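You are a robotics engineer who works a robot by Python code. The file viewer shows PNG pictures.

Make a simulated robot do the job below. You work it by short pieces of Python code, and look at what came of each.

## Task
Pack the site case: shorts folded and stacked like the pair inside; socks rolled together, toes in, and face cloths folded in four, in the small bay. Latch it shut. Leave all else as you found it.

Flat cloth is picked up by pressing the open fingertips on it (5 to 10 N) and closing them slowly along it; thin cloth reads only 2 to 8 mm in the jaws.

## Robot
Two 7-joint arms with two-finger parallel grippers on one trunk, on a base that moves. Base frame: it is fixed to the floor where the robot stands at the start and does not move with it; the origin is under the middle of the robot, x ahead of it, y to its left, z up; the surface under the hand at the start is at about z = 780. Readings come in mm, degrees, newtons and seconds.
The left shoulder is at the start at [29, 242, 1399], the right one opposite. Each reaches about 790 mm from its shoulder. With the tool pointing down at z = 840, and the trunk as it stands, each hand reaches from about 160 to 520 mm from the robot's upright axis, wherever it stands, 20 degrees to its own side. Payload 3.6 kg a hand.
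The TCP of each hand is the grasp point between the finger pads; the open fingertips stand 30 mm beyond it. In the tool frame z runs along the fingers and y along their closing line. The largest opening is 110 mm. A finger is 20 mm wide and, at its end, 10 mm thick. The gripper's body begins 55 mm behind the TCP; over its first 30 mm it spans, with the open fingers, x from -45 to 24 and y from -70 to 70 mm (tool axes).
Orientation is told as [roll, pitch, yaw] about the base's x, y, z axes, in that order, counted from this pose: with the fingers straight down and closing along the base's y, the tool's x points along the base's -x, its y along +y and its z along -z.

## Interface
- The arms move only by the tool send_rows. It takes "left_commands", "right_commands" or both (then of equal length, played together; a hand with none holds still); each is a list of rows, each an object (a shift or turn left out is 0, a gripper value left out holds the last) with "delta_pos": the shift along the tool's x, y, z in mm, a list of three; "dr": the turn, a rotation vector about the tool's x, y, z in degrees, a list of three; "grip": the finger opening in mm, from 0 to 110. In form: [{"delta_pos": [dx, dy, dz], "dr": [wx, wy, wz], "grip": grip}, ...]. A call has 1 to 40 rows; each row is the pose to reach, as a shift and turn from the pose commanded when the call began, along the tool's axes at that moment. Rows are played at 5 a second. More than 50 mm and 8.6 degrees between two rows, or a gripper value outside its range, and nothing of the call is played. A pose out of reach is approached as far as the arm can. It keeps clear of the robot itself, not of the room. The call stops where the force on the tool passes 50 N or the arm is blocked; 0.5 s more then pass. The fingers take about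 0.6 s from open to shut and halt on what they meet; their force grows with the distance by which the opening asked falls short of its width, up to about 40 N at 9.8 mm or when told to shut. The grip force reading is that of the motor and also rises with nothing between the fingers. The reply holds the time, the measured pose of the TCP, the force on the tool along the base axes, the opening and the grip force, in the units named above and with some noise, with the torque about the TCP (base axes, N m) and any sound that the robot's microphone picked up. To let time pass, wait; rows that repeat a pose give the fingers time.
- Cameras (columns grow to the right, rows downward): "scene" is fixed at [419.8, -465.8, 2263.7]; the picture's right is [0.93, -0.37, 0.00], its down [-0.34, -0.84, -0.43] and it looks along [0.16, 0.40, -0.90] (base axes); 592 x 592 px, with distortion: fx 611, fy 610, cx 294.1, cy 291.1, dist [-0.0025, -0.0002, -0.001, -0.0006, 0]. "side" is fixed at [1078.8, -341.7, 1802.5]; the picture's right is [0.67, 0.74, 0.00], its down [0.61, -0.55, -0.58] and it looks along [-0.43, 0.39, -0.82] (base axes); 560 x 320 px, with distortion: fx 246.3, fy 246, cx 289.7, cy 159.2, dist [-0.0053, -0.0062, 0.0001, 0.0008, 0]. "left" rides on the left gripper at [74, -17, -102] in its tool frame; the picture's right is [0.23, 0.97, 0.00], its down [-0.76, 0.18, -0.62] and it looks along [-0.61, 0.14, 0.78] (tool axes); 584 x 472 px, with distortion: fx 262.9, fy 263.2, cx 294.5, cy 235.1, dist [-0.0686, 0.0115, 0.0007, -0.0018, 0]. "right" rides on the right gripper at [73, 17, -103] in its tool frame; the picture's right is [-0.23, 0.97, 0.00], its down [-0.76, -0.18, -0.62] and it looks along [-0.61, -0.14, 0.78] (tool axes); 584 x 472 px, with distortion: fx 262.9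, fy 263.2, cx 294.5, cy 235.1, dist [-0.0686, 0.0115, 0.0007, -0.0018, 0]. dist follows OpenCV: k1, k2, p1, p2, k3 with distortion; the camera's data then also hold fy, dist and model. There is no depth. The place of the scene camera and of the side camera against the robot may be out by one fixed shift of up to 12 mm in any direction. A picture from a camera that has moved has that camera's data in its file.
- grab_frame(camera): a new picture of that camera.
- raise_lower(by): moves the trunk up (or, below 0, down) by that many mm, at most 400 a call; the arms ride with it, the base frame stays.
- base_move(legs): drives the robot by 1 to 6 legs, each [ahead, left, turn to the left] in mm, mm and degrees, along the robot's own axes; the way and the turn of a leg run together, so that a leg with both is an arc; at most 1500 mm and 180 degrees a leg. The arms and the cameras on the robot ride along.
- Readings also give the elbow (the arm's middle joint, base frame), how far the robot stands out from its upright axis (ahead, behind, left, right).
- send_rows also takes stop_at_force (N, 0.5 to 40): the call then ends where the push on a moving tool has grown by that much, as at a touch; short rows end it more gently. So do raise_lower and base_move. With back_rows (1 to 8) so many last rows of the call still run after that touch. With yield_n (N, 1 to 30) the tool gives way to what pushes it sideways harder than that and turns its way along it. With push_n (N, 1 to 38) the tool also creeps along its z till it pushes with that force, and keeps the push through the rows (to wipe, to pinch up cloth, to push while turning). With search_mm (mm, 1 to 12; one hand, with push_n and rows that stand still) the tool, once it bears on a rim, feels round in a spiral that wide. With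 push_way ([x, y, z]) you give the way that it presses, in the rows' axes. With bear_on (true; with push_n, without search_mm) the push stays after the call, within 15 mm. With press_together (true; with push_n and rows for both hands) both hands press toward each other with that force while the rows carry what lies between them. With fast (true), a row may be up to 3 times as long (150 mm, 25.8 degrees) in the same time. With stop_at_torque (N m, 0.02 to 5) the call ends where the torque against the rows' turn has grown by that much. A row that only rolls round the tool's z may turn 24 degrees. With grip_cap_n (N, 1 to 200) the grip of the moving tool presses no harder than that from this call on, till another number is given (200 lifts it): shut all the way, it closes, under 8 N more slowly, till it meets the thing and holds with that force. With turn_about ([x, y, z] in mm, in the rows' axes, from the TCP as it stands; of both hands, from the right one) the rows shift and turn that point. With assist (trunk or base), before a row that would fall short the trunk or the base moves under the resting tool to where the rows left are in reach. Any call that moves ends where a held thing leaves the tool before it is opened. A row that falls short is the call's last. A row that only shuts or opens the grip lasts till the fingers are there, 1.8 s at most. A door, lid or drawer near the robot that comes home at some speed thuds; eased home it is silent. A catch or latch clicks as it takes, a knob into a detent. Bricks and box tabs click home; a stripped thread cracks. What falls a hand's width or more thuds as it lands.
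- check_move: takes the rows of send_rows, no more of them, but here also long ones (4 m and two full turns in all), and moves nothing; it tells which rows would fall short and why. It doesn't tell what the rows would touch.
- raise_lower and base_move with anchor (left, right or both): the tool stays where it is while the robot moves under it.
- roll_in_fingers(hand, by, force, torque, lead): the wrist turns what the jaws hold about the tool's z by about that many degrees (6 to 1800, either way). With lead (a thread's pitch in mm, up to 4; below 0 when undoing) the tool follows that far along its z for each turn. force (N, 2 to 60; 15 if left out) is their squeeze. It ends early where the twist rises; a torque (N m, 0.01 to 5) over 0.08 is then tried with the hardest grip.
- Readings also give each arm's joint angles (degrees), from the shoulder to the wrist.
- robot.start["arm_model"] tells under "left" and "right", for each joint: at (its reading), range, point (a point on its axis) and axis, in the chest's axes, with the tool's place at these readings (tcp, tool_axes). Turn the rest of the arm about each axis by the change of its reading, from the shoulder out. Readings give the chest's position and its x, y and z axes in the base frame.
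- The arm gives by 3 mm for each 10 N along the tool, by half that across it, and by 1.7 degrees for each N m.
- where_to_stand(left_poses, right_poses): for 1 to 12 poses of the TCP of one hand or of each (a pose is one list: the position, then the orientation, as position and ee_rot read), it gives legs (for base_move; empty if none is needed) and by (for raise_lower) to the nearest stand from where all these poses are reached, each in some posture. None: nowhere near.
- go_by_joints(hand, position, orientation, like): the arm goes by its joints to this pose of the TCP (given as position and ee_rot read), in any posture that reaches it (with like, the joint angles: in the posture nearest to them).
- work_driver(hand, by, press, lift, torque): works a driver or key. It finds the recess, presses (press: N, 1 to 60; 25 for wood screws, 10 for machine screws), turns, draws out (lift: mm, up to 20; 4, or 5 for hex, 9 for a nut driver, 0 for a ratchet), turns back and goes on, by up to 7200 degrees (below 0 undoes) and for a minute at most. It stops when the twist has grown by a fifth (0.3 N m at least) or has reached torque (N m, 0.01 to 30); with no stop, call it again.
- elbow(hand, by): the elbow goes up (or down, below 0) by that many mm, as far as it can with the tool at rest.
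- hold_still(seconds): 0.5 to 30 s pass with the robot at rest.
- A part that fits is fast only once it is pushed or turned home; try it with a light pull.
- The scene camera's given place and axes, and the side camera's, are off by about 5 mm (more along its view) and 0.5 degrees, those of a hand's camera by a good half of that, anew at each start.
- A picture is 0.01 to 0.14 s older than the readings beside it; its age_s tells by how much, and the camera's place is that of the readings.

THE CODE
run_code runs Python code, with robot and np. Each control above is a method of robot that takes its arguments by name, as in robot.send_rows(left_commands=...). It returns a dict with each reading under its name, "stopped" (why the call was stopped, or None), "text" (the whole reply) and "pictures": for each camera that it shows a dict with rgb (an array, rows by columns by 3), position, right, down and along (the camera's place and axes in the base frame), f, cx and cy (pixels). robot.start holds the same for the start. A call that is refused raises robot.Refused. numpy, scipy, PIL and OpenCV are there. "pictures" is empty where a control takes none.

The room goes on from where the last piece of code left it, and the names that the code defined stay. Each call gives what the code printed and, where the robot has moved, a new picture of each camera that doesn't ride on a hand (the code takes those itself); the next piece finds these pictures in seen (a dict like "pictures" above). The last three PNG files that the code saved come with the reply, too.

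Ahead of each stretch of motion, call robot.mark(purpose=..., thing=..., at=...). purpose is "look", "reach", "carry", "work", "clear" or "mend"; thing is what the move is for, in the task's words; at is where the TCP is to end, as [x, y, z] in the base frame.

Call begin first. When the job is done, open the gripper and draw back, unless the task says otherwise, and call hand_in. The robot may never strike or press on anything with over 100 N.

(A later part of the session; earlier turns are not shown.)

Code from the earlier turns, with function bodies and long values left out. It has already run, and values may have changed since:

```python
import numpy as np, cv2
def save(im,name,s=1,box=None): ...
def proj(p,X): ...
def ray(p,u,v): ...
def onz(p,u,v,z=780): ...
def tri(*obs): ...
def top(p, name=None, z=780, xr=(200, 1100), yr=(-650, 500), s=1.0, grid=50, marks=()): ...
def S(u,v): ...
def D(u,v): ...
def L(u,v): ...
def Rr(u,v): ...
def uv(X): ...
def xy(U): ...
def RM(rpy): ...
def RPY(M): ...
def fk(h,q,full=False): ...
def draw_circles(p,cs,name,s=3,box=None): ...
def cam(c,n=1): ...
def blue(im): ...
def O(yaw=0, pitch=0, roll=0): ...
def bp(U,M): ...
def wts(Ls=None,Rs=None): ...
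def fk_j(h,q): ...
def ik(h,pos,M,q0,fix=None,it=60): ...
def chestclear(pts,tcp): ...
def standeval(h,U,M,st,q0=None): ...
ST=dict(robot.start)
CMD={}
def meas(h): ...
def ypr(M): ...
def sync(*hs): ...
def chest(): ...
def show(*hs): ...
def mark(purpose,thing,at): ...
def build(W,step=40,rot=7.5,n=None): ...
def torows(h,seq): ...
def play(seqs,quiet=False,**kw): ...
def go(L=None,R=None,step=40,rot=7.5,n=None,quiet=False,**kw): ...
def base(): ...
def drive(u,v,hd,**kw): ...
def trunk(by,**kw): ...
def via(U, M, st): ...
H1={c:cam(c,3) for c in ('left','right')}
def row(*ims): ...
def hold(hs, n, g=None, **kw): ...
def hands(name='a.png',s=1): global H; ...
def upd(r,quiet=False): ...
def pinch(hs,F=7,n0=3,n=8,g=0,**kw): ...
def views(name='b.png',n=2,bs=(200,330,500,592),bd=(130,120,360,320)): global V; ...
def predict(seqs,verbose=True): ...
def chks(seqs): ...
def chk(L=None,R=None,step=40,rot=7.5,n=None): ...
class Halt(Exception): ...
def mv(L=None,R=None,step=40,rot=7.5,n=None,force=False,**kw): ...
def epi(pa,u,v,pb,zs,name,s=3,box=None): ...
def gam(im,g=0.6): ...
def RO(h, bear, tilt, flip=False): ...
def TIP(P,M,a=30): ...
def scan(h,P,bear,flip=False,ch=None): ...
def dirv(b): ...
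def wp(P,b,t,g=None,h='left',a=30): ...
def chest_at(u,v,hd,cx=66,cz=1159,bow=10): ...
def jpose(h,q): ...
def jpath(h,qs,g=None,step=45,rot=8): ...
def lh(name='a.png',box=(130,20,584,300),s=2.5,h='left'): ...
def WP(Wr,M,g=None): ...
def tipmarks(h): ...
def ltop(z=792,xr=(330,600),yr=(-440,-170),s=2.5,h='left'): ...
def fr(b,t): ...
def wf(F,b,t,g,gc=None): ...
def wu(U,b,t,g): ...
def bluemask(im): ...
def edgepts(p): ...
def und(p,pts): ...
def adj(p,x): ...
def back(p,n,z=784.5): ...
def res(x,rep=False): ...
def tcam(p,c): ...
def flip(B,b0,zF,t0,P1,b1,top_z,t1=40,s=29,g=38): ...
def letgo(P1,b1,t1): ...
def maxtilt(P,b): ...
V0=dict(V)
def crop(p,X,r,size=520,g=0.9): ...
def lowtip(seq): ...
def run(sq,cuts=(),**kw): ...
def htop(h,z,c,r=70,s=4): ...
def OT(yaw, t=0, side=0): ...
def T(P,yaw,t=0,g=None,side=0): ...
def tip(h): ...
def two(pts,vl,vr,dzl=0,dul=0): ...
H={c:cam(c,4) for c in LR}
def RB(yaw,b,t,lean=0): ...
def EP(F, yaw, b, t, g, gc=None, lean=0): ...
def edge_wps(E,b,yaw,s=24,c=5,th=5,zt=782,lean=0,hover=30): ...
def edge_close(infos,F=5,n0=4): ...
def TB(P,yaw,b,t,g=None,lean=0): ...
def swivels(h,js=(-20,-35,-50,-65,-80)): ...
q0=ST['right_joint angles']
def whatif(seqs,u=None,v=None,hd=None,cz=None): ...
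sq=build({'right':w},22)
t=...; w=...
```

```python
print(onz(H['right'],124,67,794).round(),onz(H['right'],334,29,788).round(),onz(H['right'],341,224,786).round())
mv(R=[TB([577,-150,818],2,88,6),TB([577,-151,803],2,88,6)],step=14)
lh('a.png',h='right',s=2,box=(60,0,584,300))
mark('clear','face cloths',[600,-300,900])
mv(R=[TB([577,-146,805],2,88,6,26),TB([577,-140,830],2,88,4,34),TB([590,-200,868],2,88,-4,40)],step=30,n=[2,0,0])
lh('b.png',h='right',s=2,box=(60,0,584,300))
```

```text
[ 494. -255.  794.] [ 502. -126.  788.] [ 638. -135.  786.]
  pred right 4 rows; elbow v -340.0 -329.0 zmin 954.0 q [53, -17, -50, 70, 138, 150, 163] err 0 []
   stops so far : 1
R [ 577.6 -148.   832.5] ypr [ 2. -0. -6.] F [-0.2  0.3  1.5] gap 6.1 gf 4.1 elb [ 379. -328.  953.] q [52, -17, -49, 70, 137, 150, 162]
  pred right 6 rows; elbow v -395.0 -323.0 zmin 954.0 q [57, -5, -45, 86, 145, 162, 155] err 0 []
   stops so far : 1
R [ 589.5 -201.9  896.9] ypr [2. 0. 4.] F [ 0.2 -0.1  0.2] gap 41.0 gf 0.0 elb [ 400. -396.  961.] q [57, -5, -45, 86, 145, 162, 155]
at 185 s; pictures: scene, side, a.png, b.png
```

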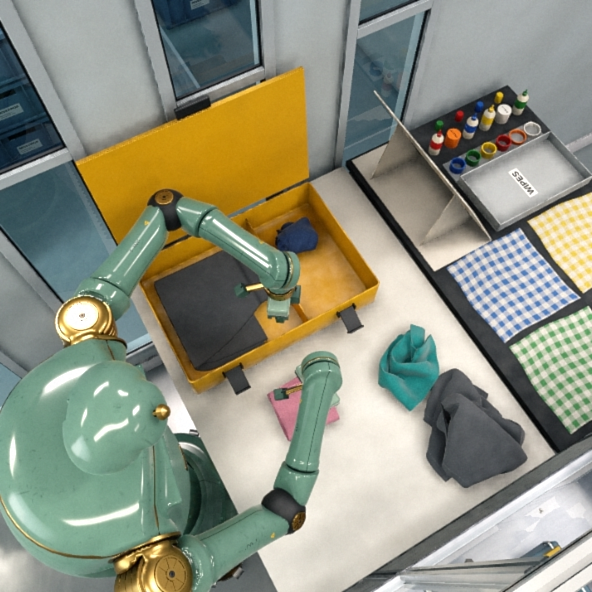

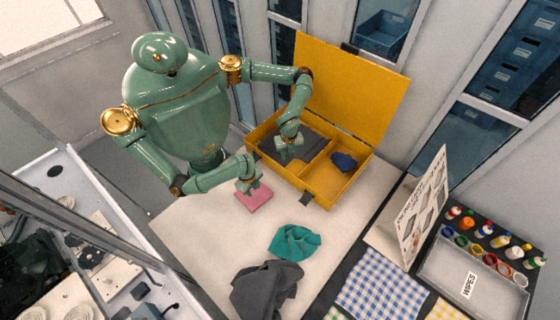

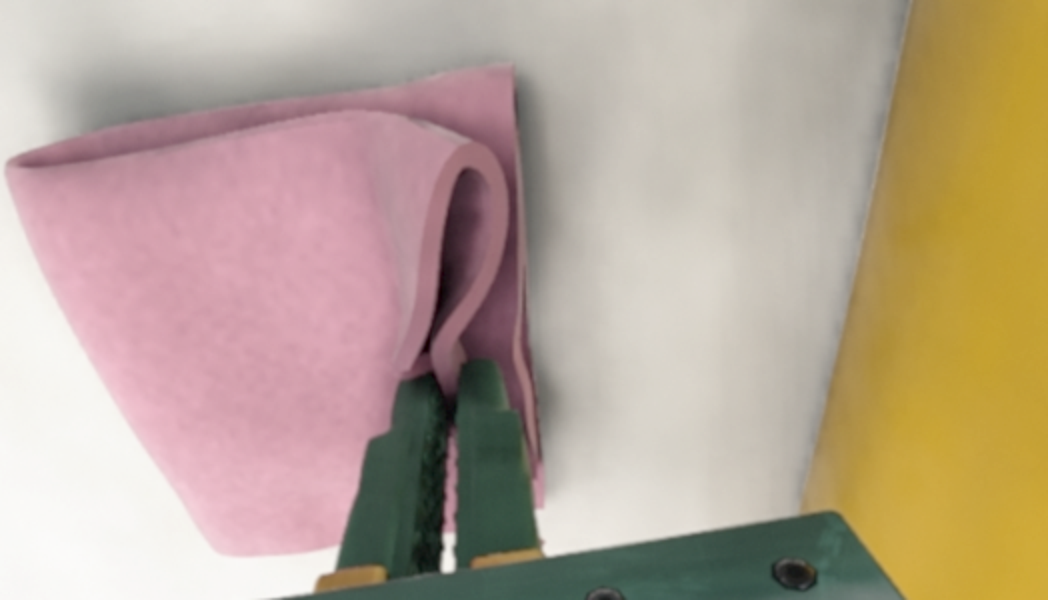

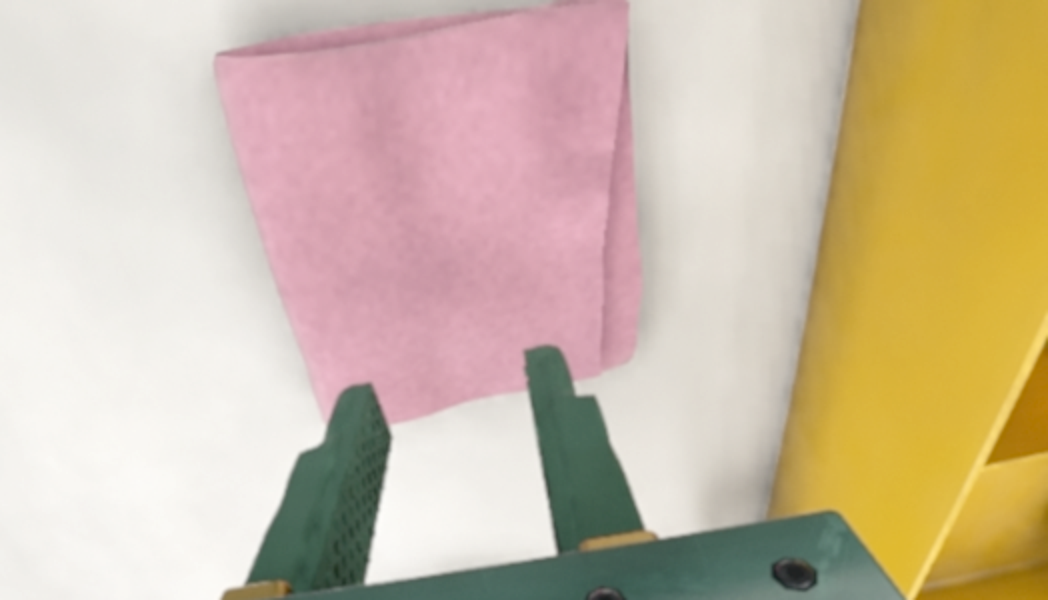

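```python
print(onz(H['right'],60+815/2,125,783).round(),onz(H['right'],60+775/2,245,783).round())
save(top(H['right'],z=795,xr=(470,670),yr=(-290,-30),s=3),'a.png')
save(row(crop(V0['scene'],[855,-235,800],125,600),crop(H1['right'],[820,-260,800],125,600)),'b.png')
```

```text
[601. -41. 783.] [741. -38. 783.]
at 185 s; pictures: a.png, b.png
```

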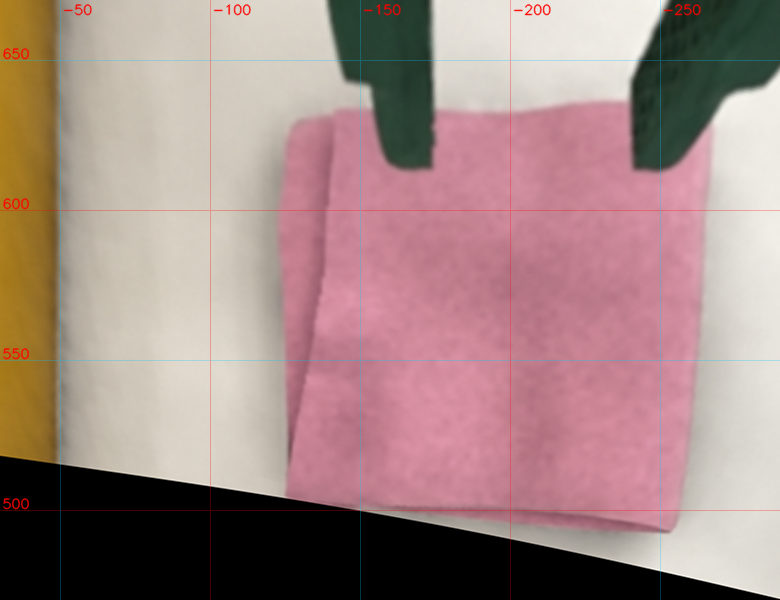

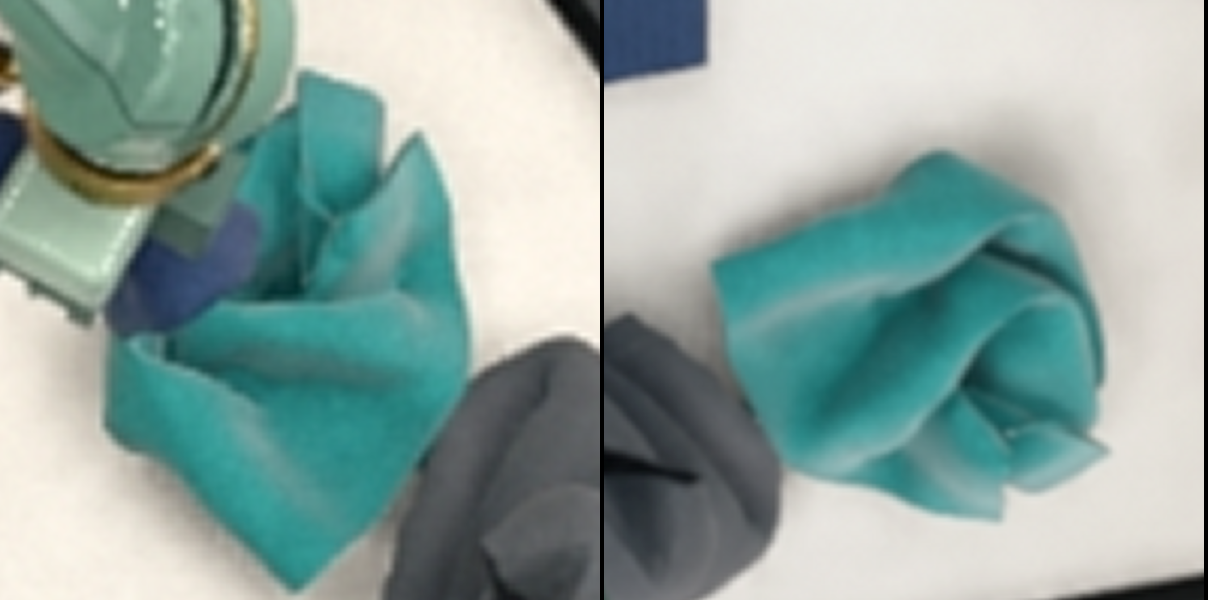

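```python
mark('reach','face cloths',[555,-137,822])
mv([([560,-40,960],O(-20),37)],[T([700,-335,900],40,25,32)],step=40)
drive(143,-160,-8)
w,info=edge_wps((556,-124),-90,0,s=32,c=5,th=10,zt=783,hover=70)
wr=[T([760,-335,890],80,25,32),TB([790,-335,865],130,40,-20,32)]
mv(w,wr,step=[40,25])
hands('a.png')
```

```text
pred left 7 rows; elbow v 240.0 256.0 zmin 1135.0 q [97, 46, -87, 119, 124, -111, 97] err 0 []
  pred right 7 rows; elbow v -468.0 -408.0 zmin 959.0 q [56, 8, -35, 91, 156, 128, 124] err 0 []
   stops so far : 1
L [560.8 -39.8 960.2] ypr [-20.  -0.   0.] F [ 0.1 -0.2 -0.6] gap 36.9 gf 0.1 elb [ 487.  239. 1146.] q [97, 46, -88, 119, 125, -112, 98]
R [ 688.3 -335.1  926.3] ypr [ 43.  19. -17.] F [-0.5 -0.9 -0.1] gap 32.3 gf 0.0 elb [ 386. -444.  947.] q [54, 3, -29, 91, 147, 132, 116]
   stops so far : 1
base [ 143.7 -157.2   -7.9] chest [ 205. -168. 1159.]
L [595.2 -41.3 959.9] ypr [-20.  -0.   0.] F [ 0.1 -0.2 -0.4] gap 36.9 gf 0.0 elb [ 521.  238. 1145.] q [97, 46, -88, 119, 125, -112, 97]
R [ 722.3 -335.7  925.5] ypr [ 43.  19. -17.] F [-0.3 -1.1  0.1] gap 32.3 gf 0.1 elb [ 421. -445.  947.] q [53, 3, -29, 92, 147, 132, 116]
  pred left 13 rows; elbow v 196.0 227.0 zmin 1040.0 q [74, 37, -89, 116, 91, -87, 113] err 0 []
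  pred right 13 rows; elbow v -464.0 -422.0 zmin 950.0 q [63, -3, -17, 60, 164, 116, 23] err 0 []
   stops so far : 1
L [ 554.9 -131.2  822.3] ypr [  0.   0. -13.] F [0.9 0.4 3. ] gap 36.9 gf 0.3 elb [ 519.  198. 1040.] q [74, 37, -89, 116, 91, -87, 114]
R [ 782.2 -341.7  893.5] ypr [130.   0. -20.] F [ 0.  -0.6 -0.1] gap 32.3 gf 0.0 elb [ 455. -392.  989.] q [62, -10, -4, 60, 149, 120, 14]
at 191 s; pictures: scene, side, a.png
```

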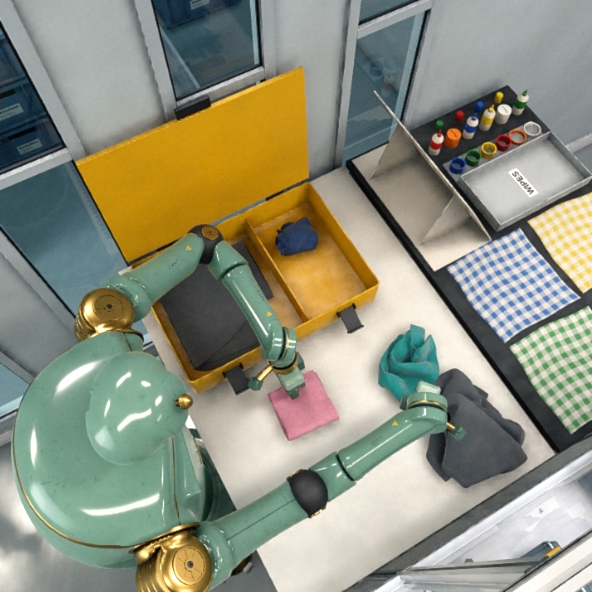

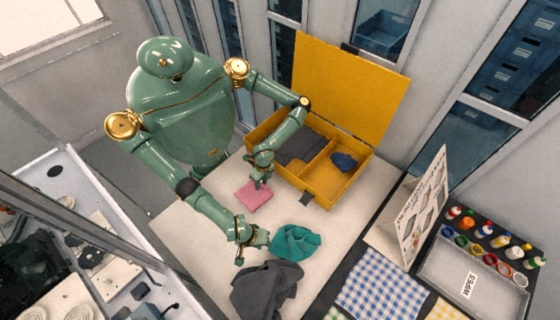

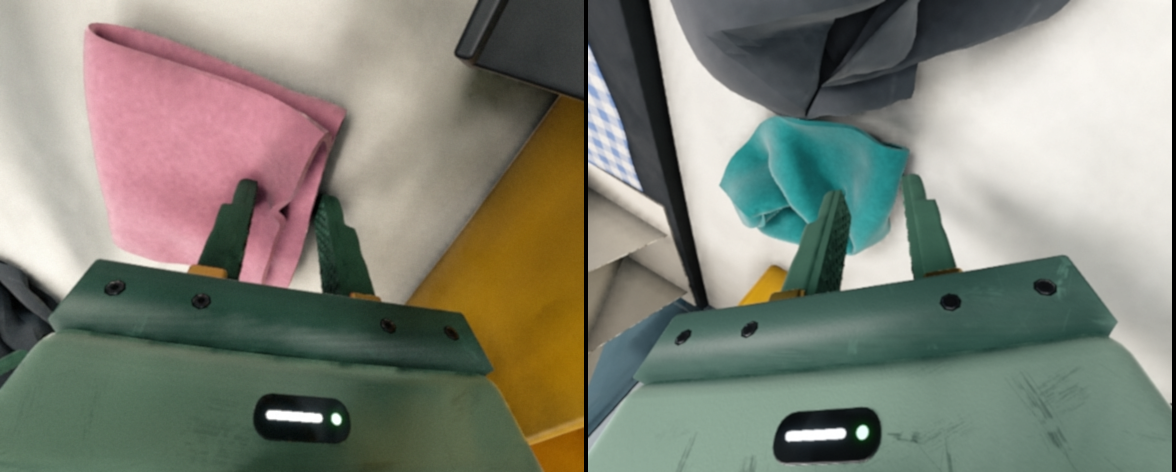

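```python
mark('carry','face cloths',[765,115,833])
edge_close({'left':info},n0=2)
lh('a.png',s=2,box=(60,0,584,300))
if ST['left_finger_gap']>7:
    mv([T([560,-165,850],0),T([580,-175,935],0)],step=25)
    lh('b.png',s=2,box=(60,0,584,300)); views('c.png',bs=(230,300,370,450),bd=(210,120,310,220))
```

```text
stops so far : 1
L [ 555.4 -154.9  826.9] ypr [ 0.  0. -0.] F [0.5 1.5 6.3] gap 7.2 gf 32.5 elb [ 550.  132. 1061.] q [82, 24, -96, 109, 101, -100, 125]
  pred left 7 rows; elbow v 114.0 129.0 zmin 1072.0 q [100, 22, -90, 107, 125, -109, 128] err 0 []
   stops so far : 1
L [ 580.4 -175.1  964. ] ypr [-0. -0.  0.] F [ 0.1 -0.3 -0.8] gap 6.8 gf 29.9 elb [ 568.  114. 1157.] q [100, 22, -91, 107, 125, -109, 128]
at 197 s; pictures: scene, side, a.png, b.png, c.png
```

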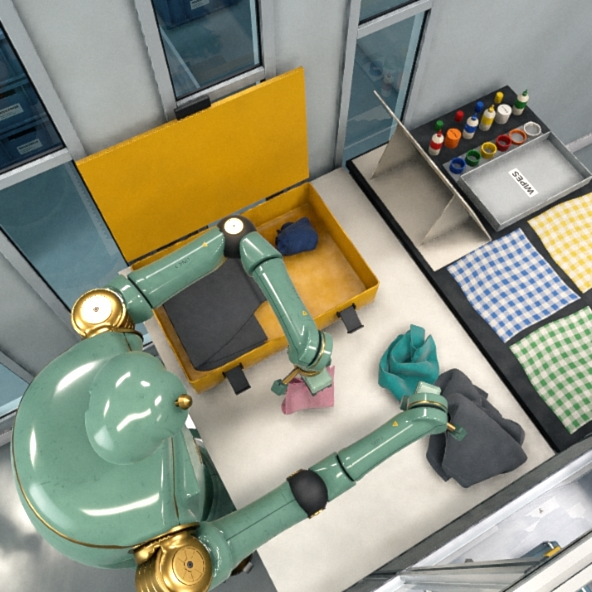

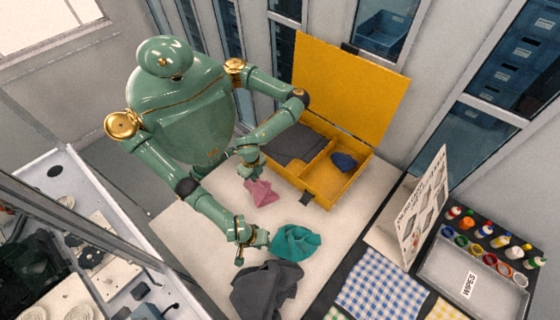

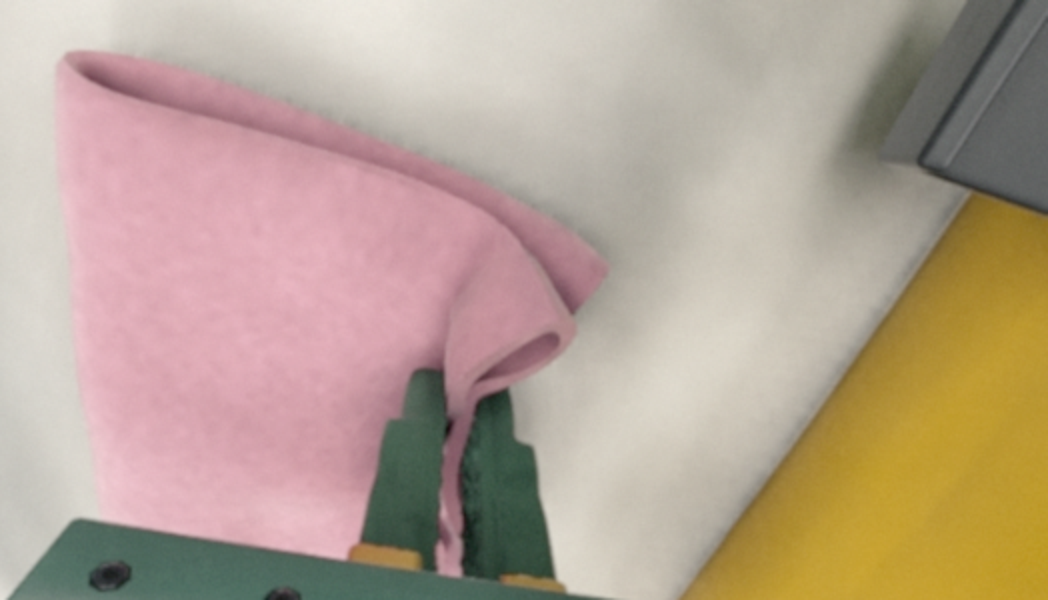

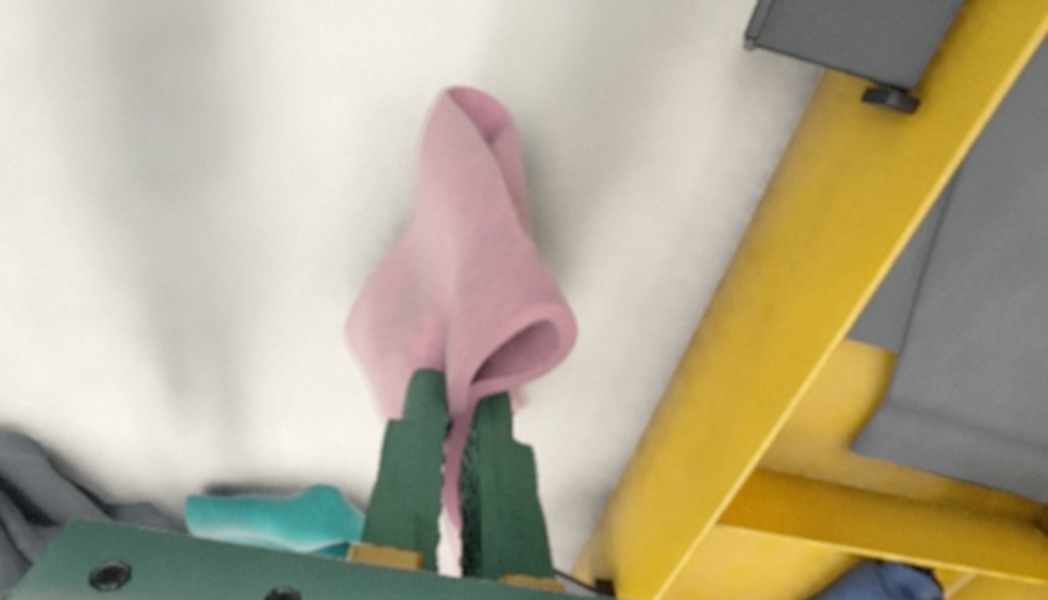

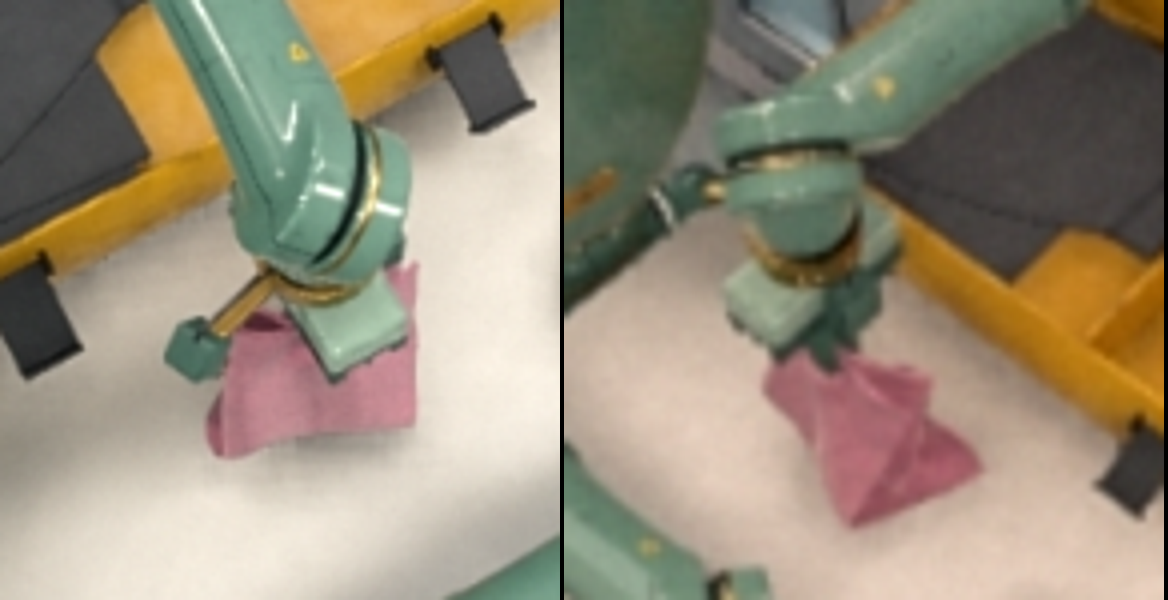

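```python
V={c:cam(c,5) for c in ('scene','side')}; H['left']=cam('left',2)
save(row(crop(V['scene'],[590,-170,830],110,600),crop(V['side'],[590,-170,830],130,600)),'a.png')
print(tri((V['scene'],230+415/4,300+425/4),(V['side'],210+(853-564)/6,120+525/6)))
print(tri((V['scene'],230+417/4,300+265/4),(V['side'],210+(982-564)/6,120+468/6)))
print(tri((V['scene'],230+222/4,300+455/4),(H['left'],60+455/2,88/2)))
```

```text
(array([ 630.74761589, -230.22834728,  793.68287415]), [array([-0.7, -1.5]), array([-0.7,  0.7])])
(array([ 680.46552602, -145.46047567,  817.52280655]), [array([-1.1, -2.9]), array([-1.3,  1.2])])
(array([ 515.79402429, -194.05326772,  803.89933344]), [array([-0.8,  0.1]), array([-1.1,  2.3])])
at 197 s; pictures: a.png
```

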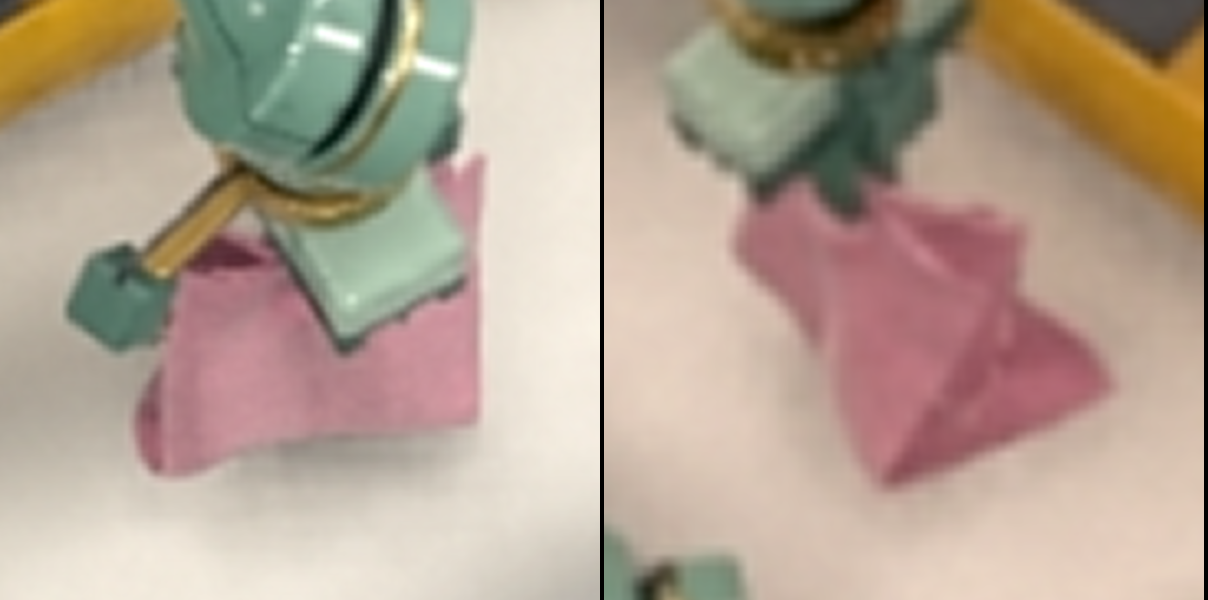

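```python
mark('mend','face cloths',[768,140,1100])
mv([T([610,-165,1030],0,8),T([680,-90,1165],0,25),T([765,110,1150],0,25)],step=35)
r=robot.hold_still(seconds=1.0); upd(r)
V={c:cam(c,3) for c in ('scene','side')}; lh('b.png',s=1.6,box=(0,0,584,300))
save(row(crop(V['scene'],[765,110,1000],170,600),crop(V['side'],[765,110,1000],200,600)),'a.png')
```

```text
pred left 15 rows; elbow v 116.0 279.0 zmin 1181.0 q [112, 55, -71, 92, 124, -125, 86] err 0 []
   stops so far : 1
L [ 753.4  109.1 1175.6] ypr [-0. 25.  0.] F [-0.7 -0.3 -0.7] gap 6.5 gf 29.5 elb [ 483.  279. 1210.] q [114, 55, -73, 92, 125, -124, 85]
   stops so far : 1
at 203 s; pictures: scene, side, b.png, a.png
```

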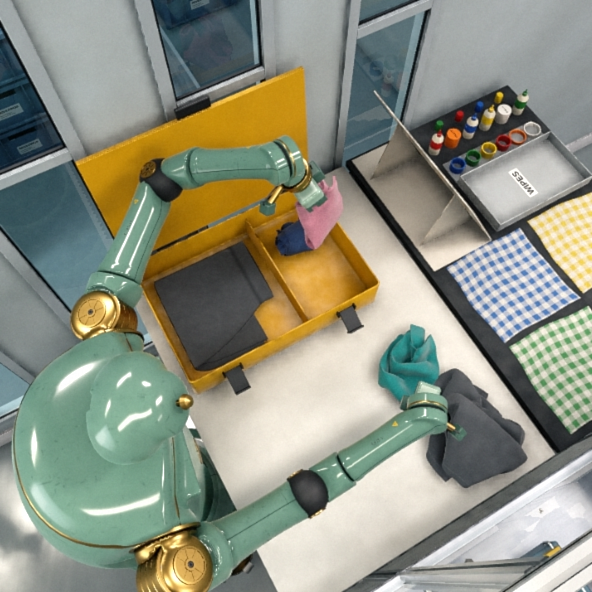

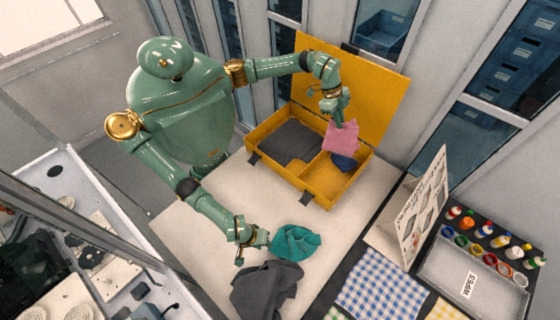

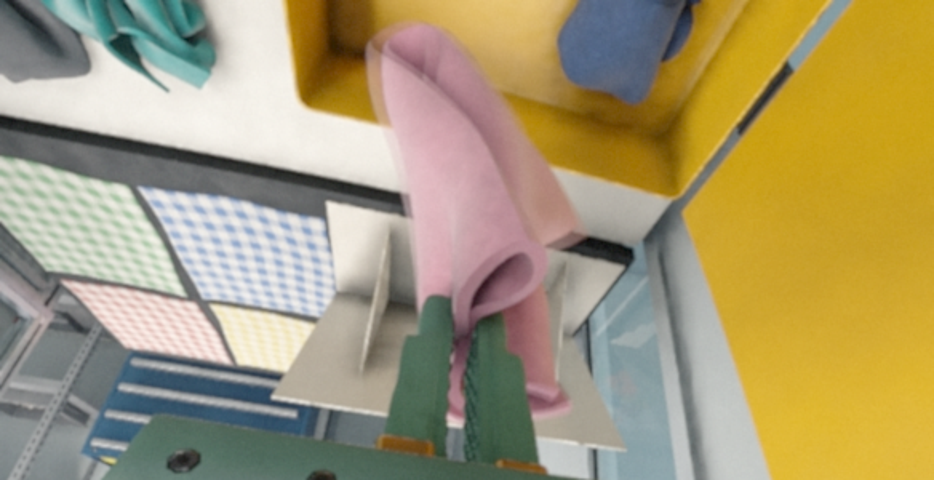

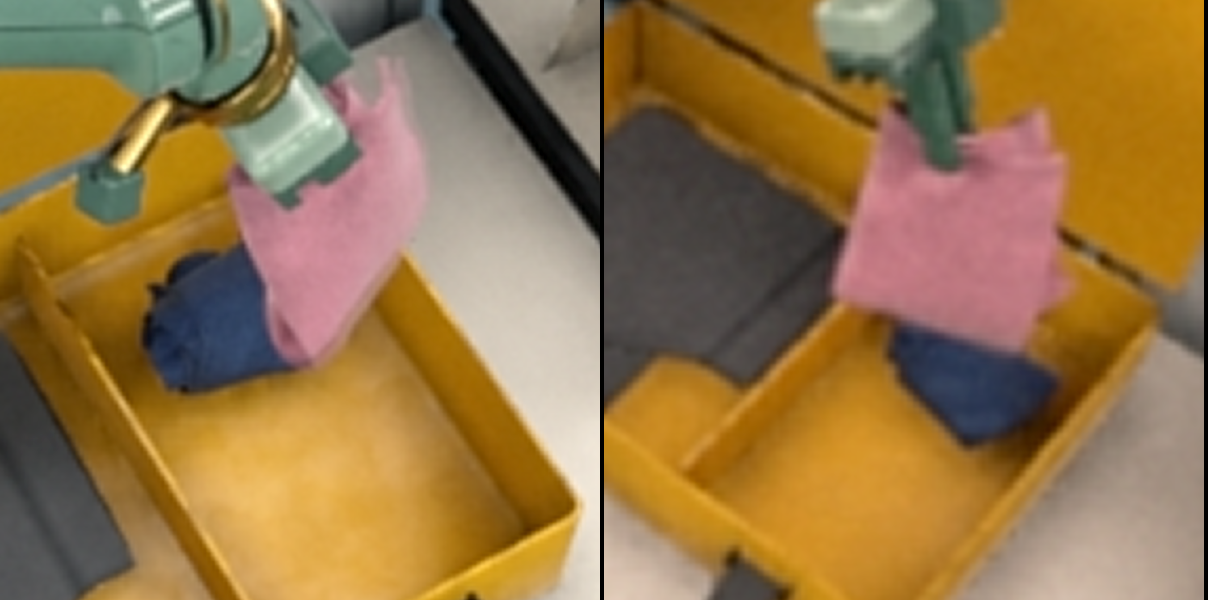

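```python
mark('carry','face cloths',[765,115,833])
mv([T([765,60,1040],0,12),T([765,20,950],0,0)],step=30)
V={c:cam(c,3) for c in ('scene','side')}; lh('b.png',s=2,box=(60,0,584,300))
save(row(crop(V['scene'],[770,30,880],140,600),crop(V['side'],[770,30,880],150,600)),'a.png')
```

```text
pred left 8 rows; elbow v 202.0 274.0 zmin 1142.0 q [96, 38, -81, 76, 125, -118, 85] err 0 []
   stops so far : 1
L [765.3  20.1 978. ] ypr [-0. -0.  0.] F [ 0.2  0.2 -0.5] gap 6.5 gf 29.3 elb [ 541.  200. 1139.] q [95, 38, -79, 75, 125, -119, 85]
at 207 s; pictures: scene, side, b.png, a.png
```

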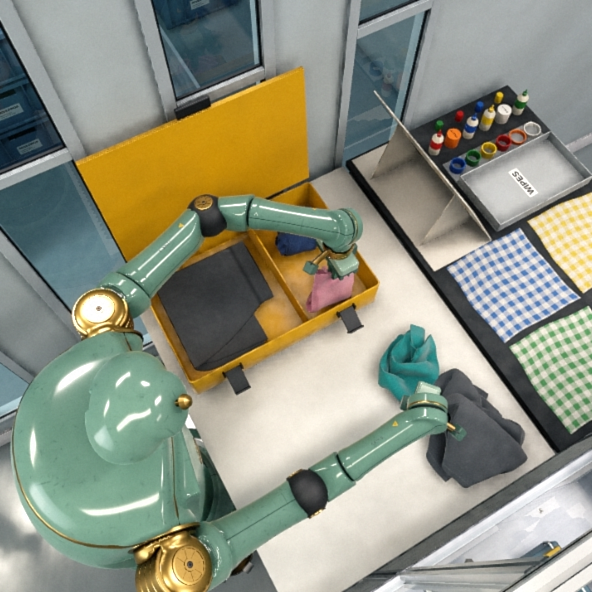

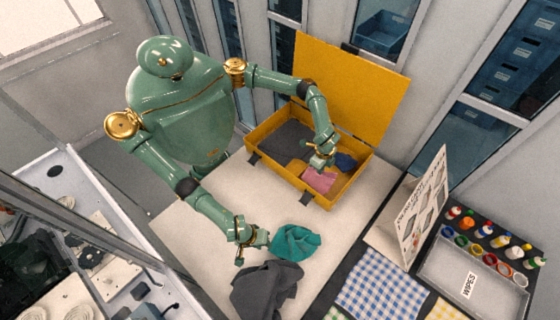

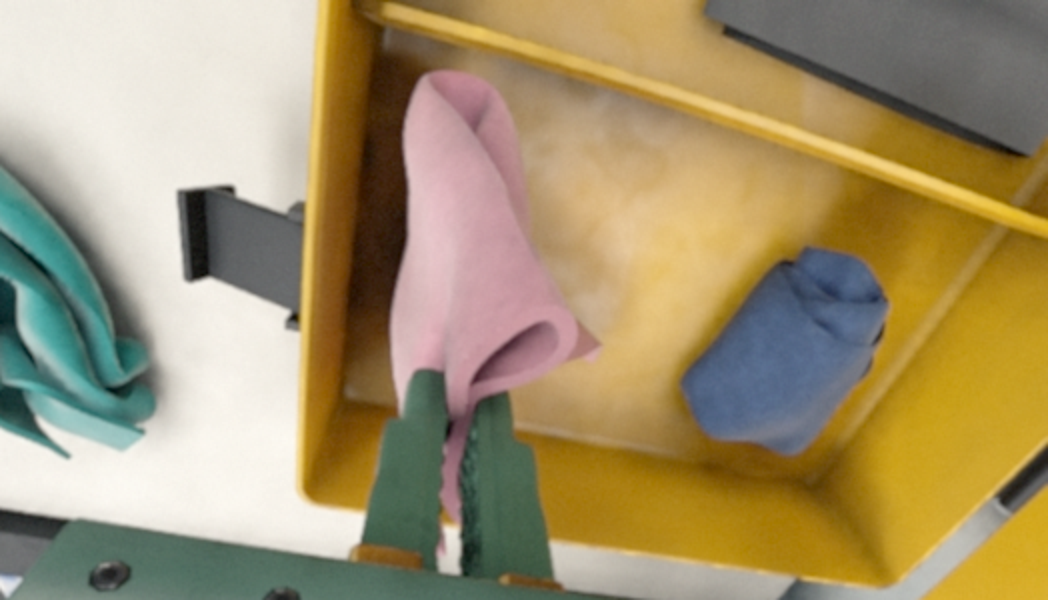

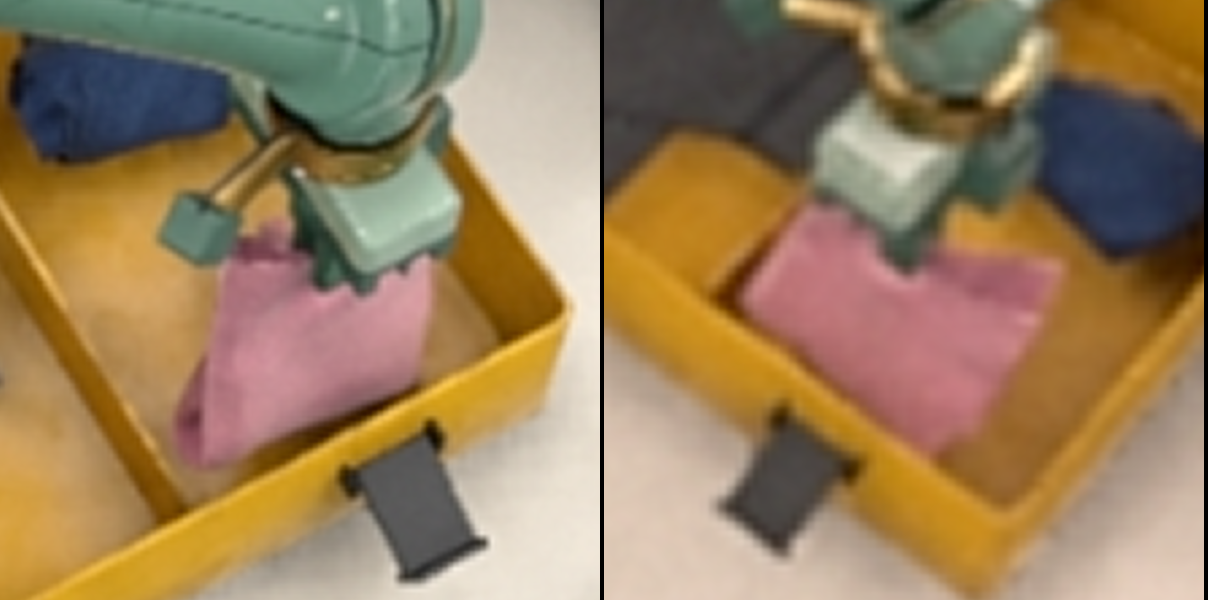

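```python
mv([T([767,22,910],0,0),T([767,62,880],0,0)],step=16)
V={c:cam(c,3) for c in ('scene','side')}; lh('b.png',s=2,box=(60,0,584,300))
save(row(crop(V['scene'],[770,60,830],140,600),crop(V['side'],[770,60,830],150,600)),'a.png')
save(top(H['left'],z=793,xr=(670,880),yr=(-40,200),s=3,marks=tipmarks('left')),'c.png')
```

```text
pred left 7 rows; elbow v 200.0 222.0 zmin 1102.0 q [86, 42, -77, 75, 115, -110, 75] err 0 []
   stops so far : 1
L [767.2  61.4 908.1] ypr [-0. -0. -0.] F [-0.1 -0.6 -0.5] gap 6.5 gf 29.3 elb [ 525.  221. 1102.] q [86, 42, -77, 74, 115, -110, 75]
at 209 s; pictures: scene, side, b.png, a.png, c.png
```

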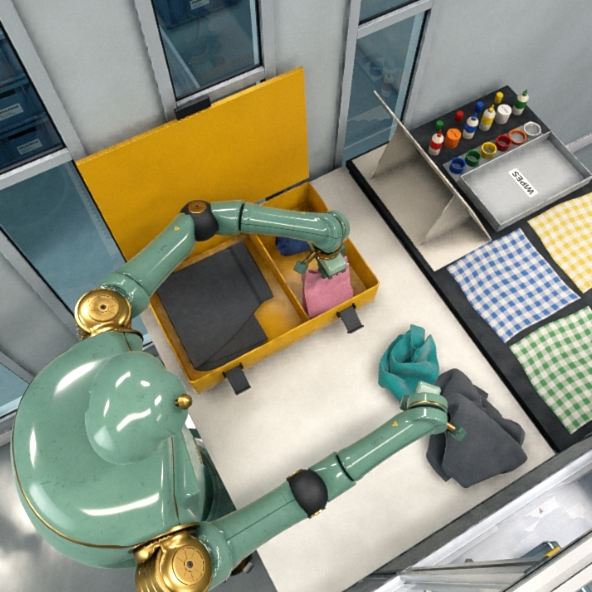

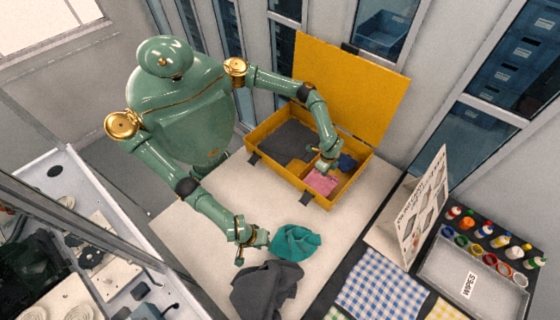

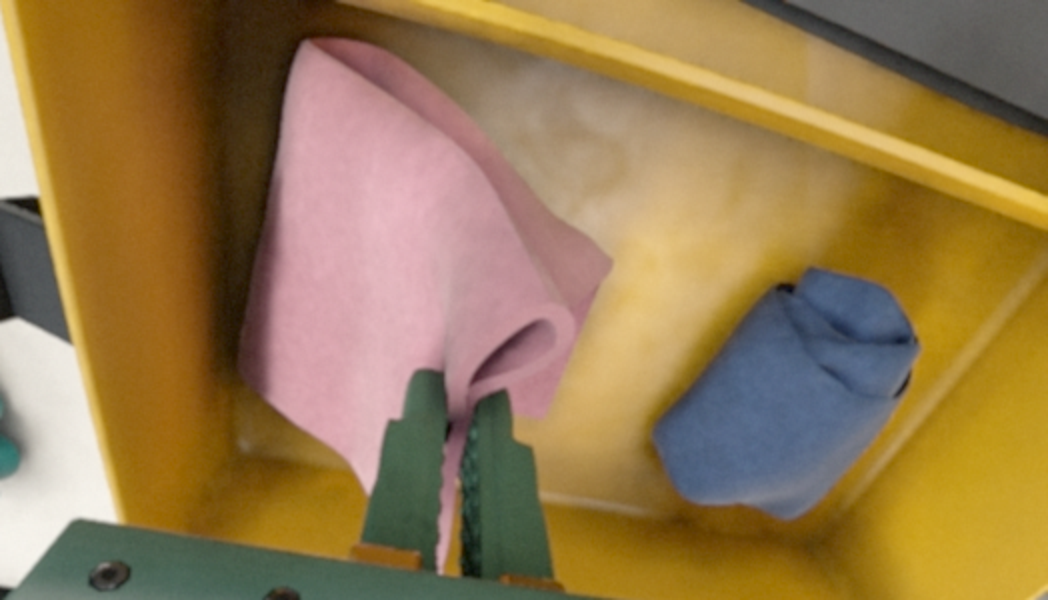

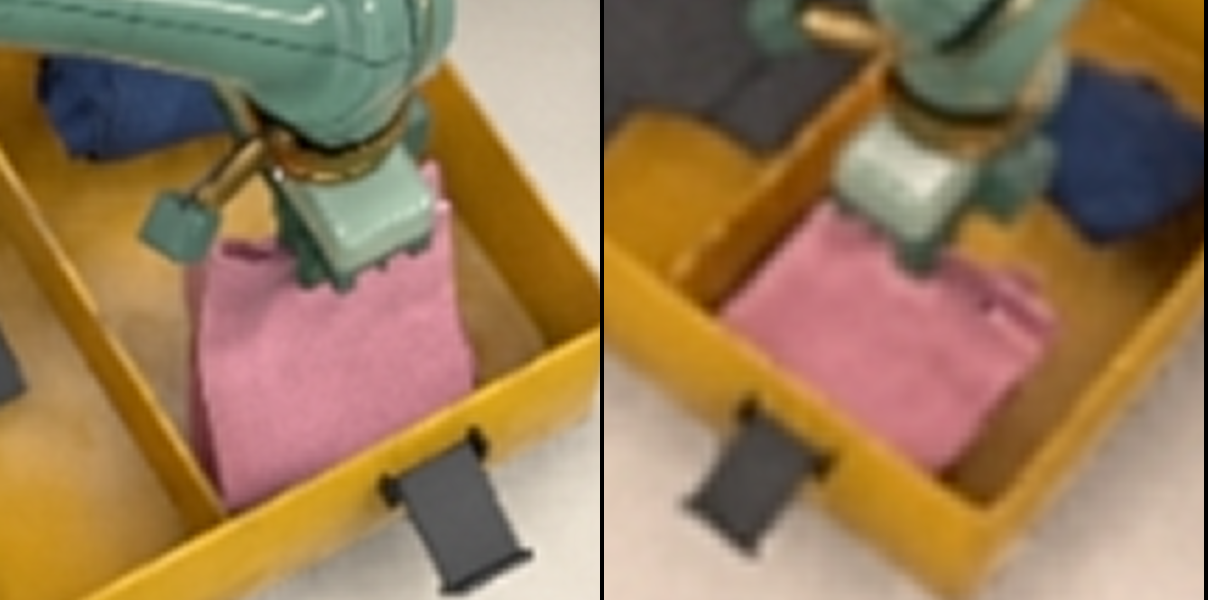

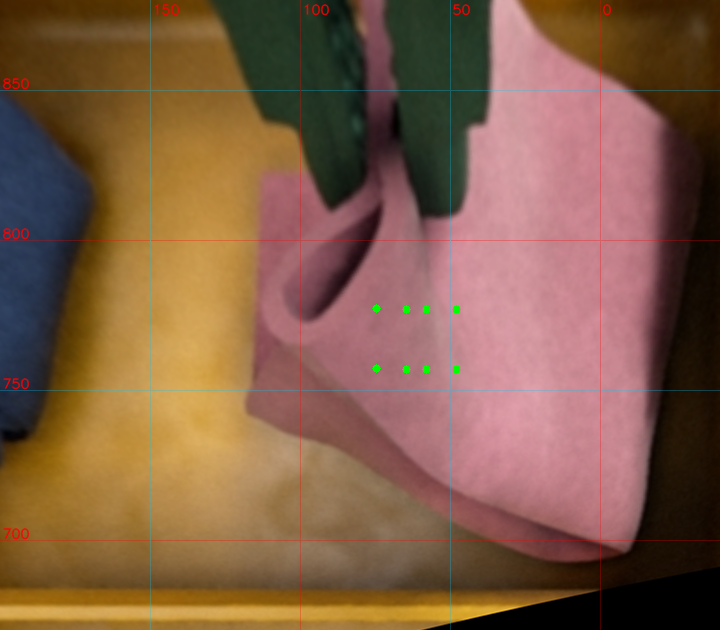

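```python
mv([T([760,86,848],0,0),T([754,90,812],0,0)],step=16)
lh('a.png',s=2,box=(60,0,584,300))
mark('clear','face cloths',[740,60,950])
mv([T([754,94,812],0,0,30),T([754,100,840],0,0,40),T([745,70,925],0,0,44)],step=30,n=[2,0,0])
lh('b.png',s=2,box=(60,0,584,300))
save(top(H['left'],z=798,xr=(670,880),yr=(-40,200),s=3),'c.png')
```

```text
pred left 6 rows; elbow v 228.0 237.0 zmin 1072.0 q [78, 45, -76, 75, 107, -101, 67] err 0 []
   stops so far : 1
L [754.   90.1 840.5] ypr [ 0. -0. -0.] F [-0.2  0.2  1.1] gap 6.5 gf 29.3 elb [ 507.  237. 1071.] q [77, 45, -76, 74, 107, -100, 67]
  pred left 7 rows; elbow v 237.0 250.0 zmin 1072.0 q [91, 47, -78, 83, 122, -116, 82] err 0 []
   stops so far : 1
L [744.7  69.8 953.6] ypr [-0.  0.  0.] F [-0.  -0.1 -0.1] gap 42.6 gf 0.0 elb [ 514.  245. 1125.] q [90, 47, -78, 83, 122, -116, 82]
at 213 s; pictures: scene, side, a.png, b.png, c.png
```

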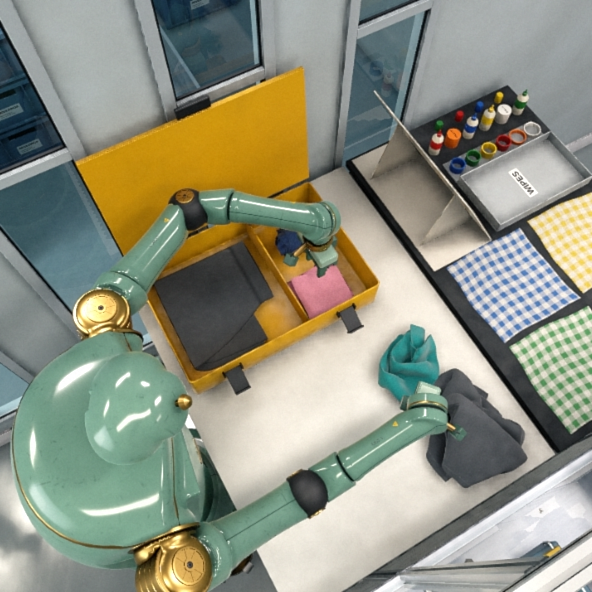

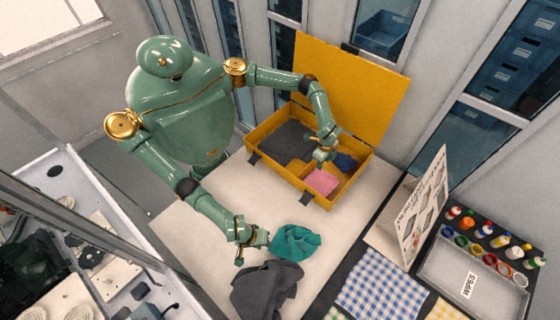

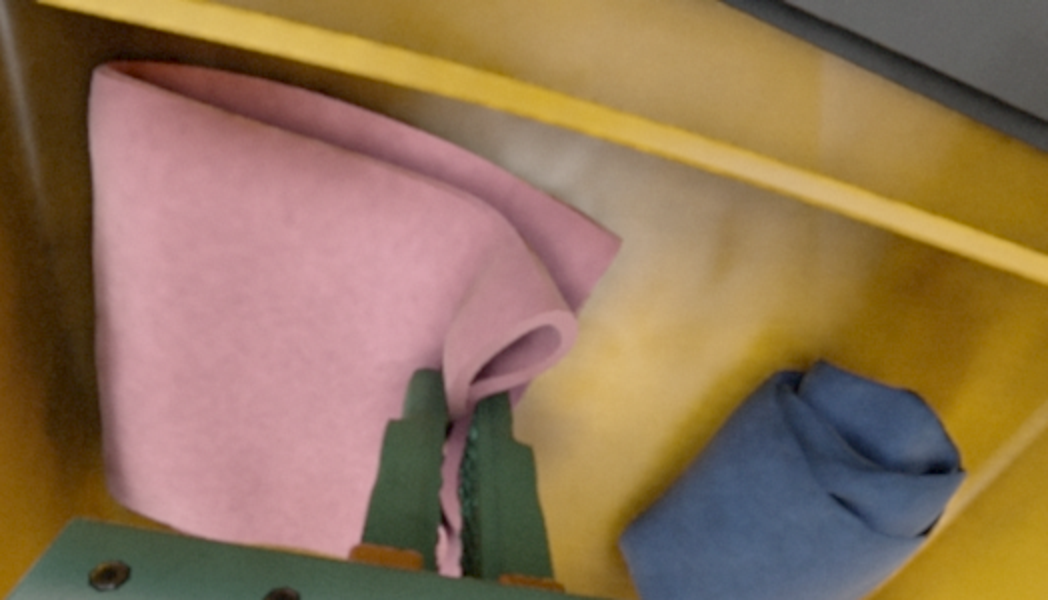

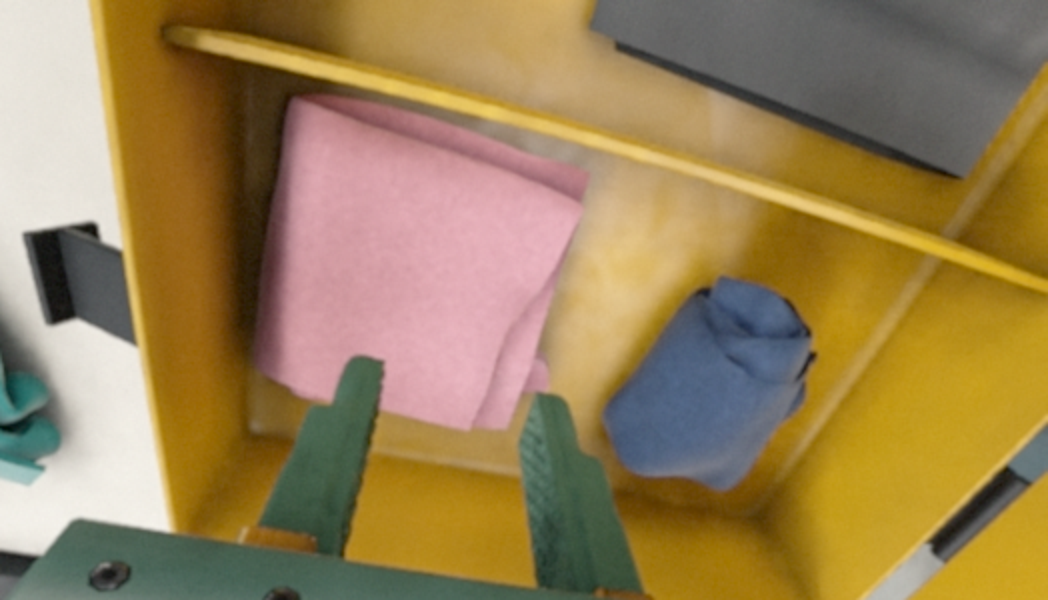

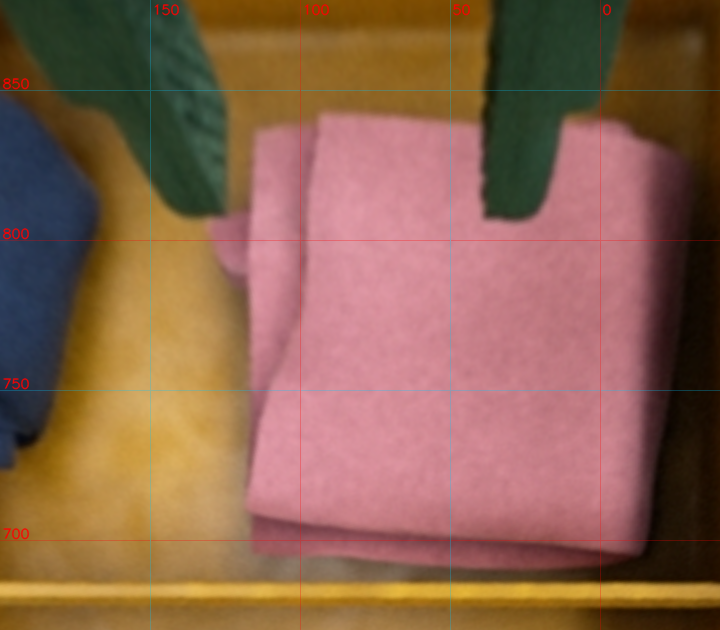

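```python
V={c:cam(c,8) for c in ('scene','side')}; H['left']=cam('left',6)
save(row(crop(H['left'],[805,100,798],70,500),crop(V['side'],[780,60,798],100,500),crop(V['scene'],[780,60,798],100,500)),'a.png')
```

```text
at 213 s; pictures: a.png
```

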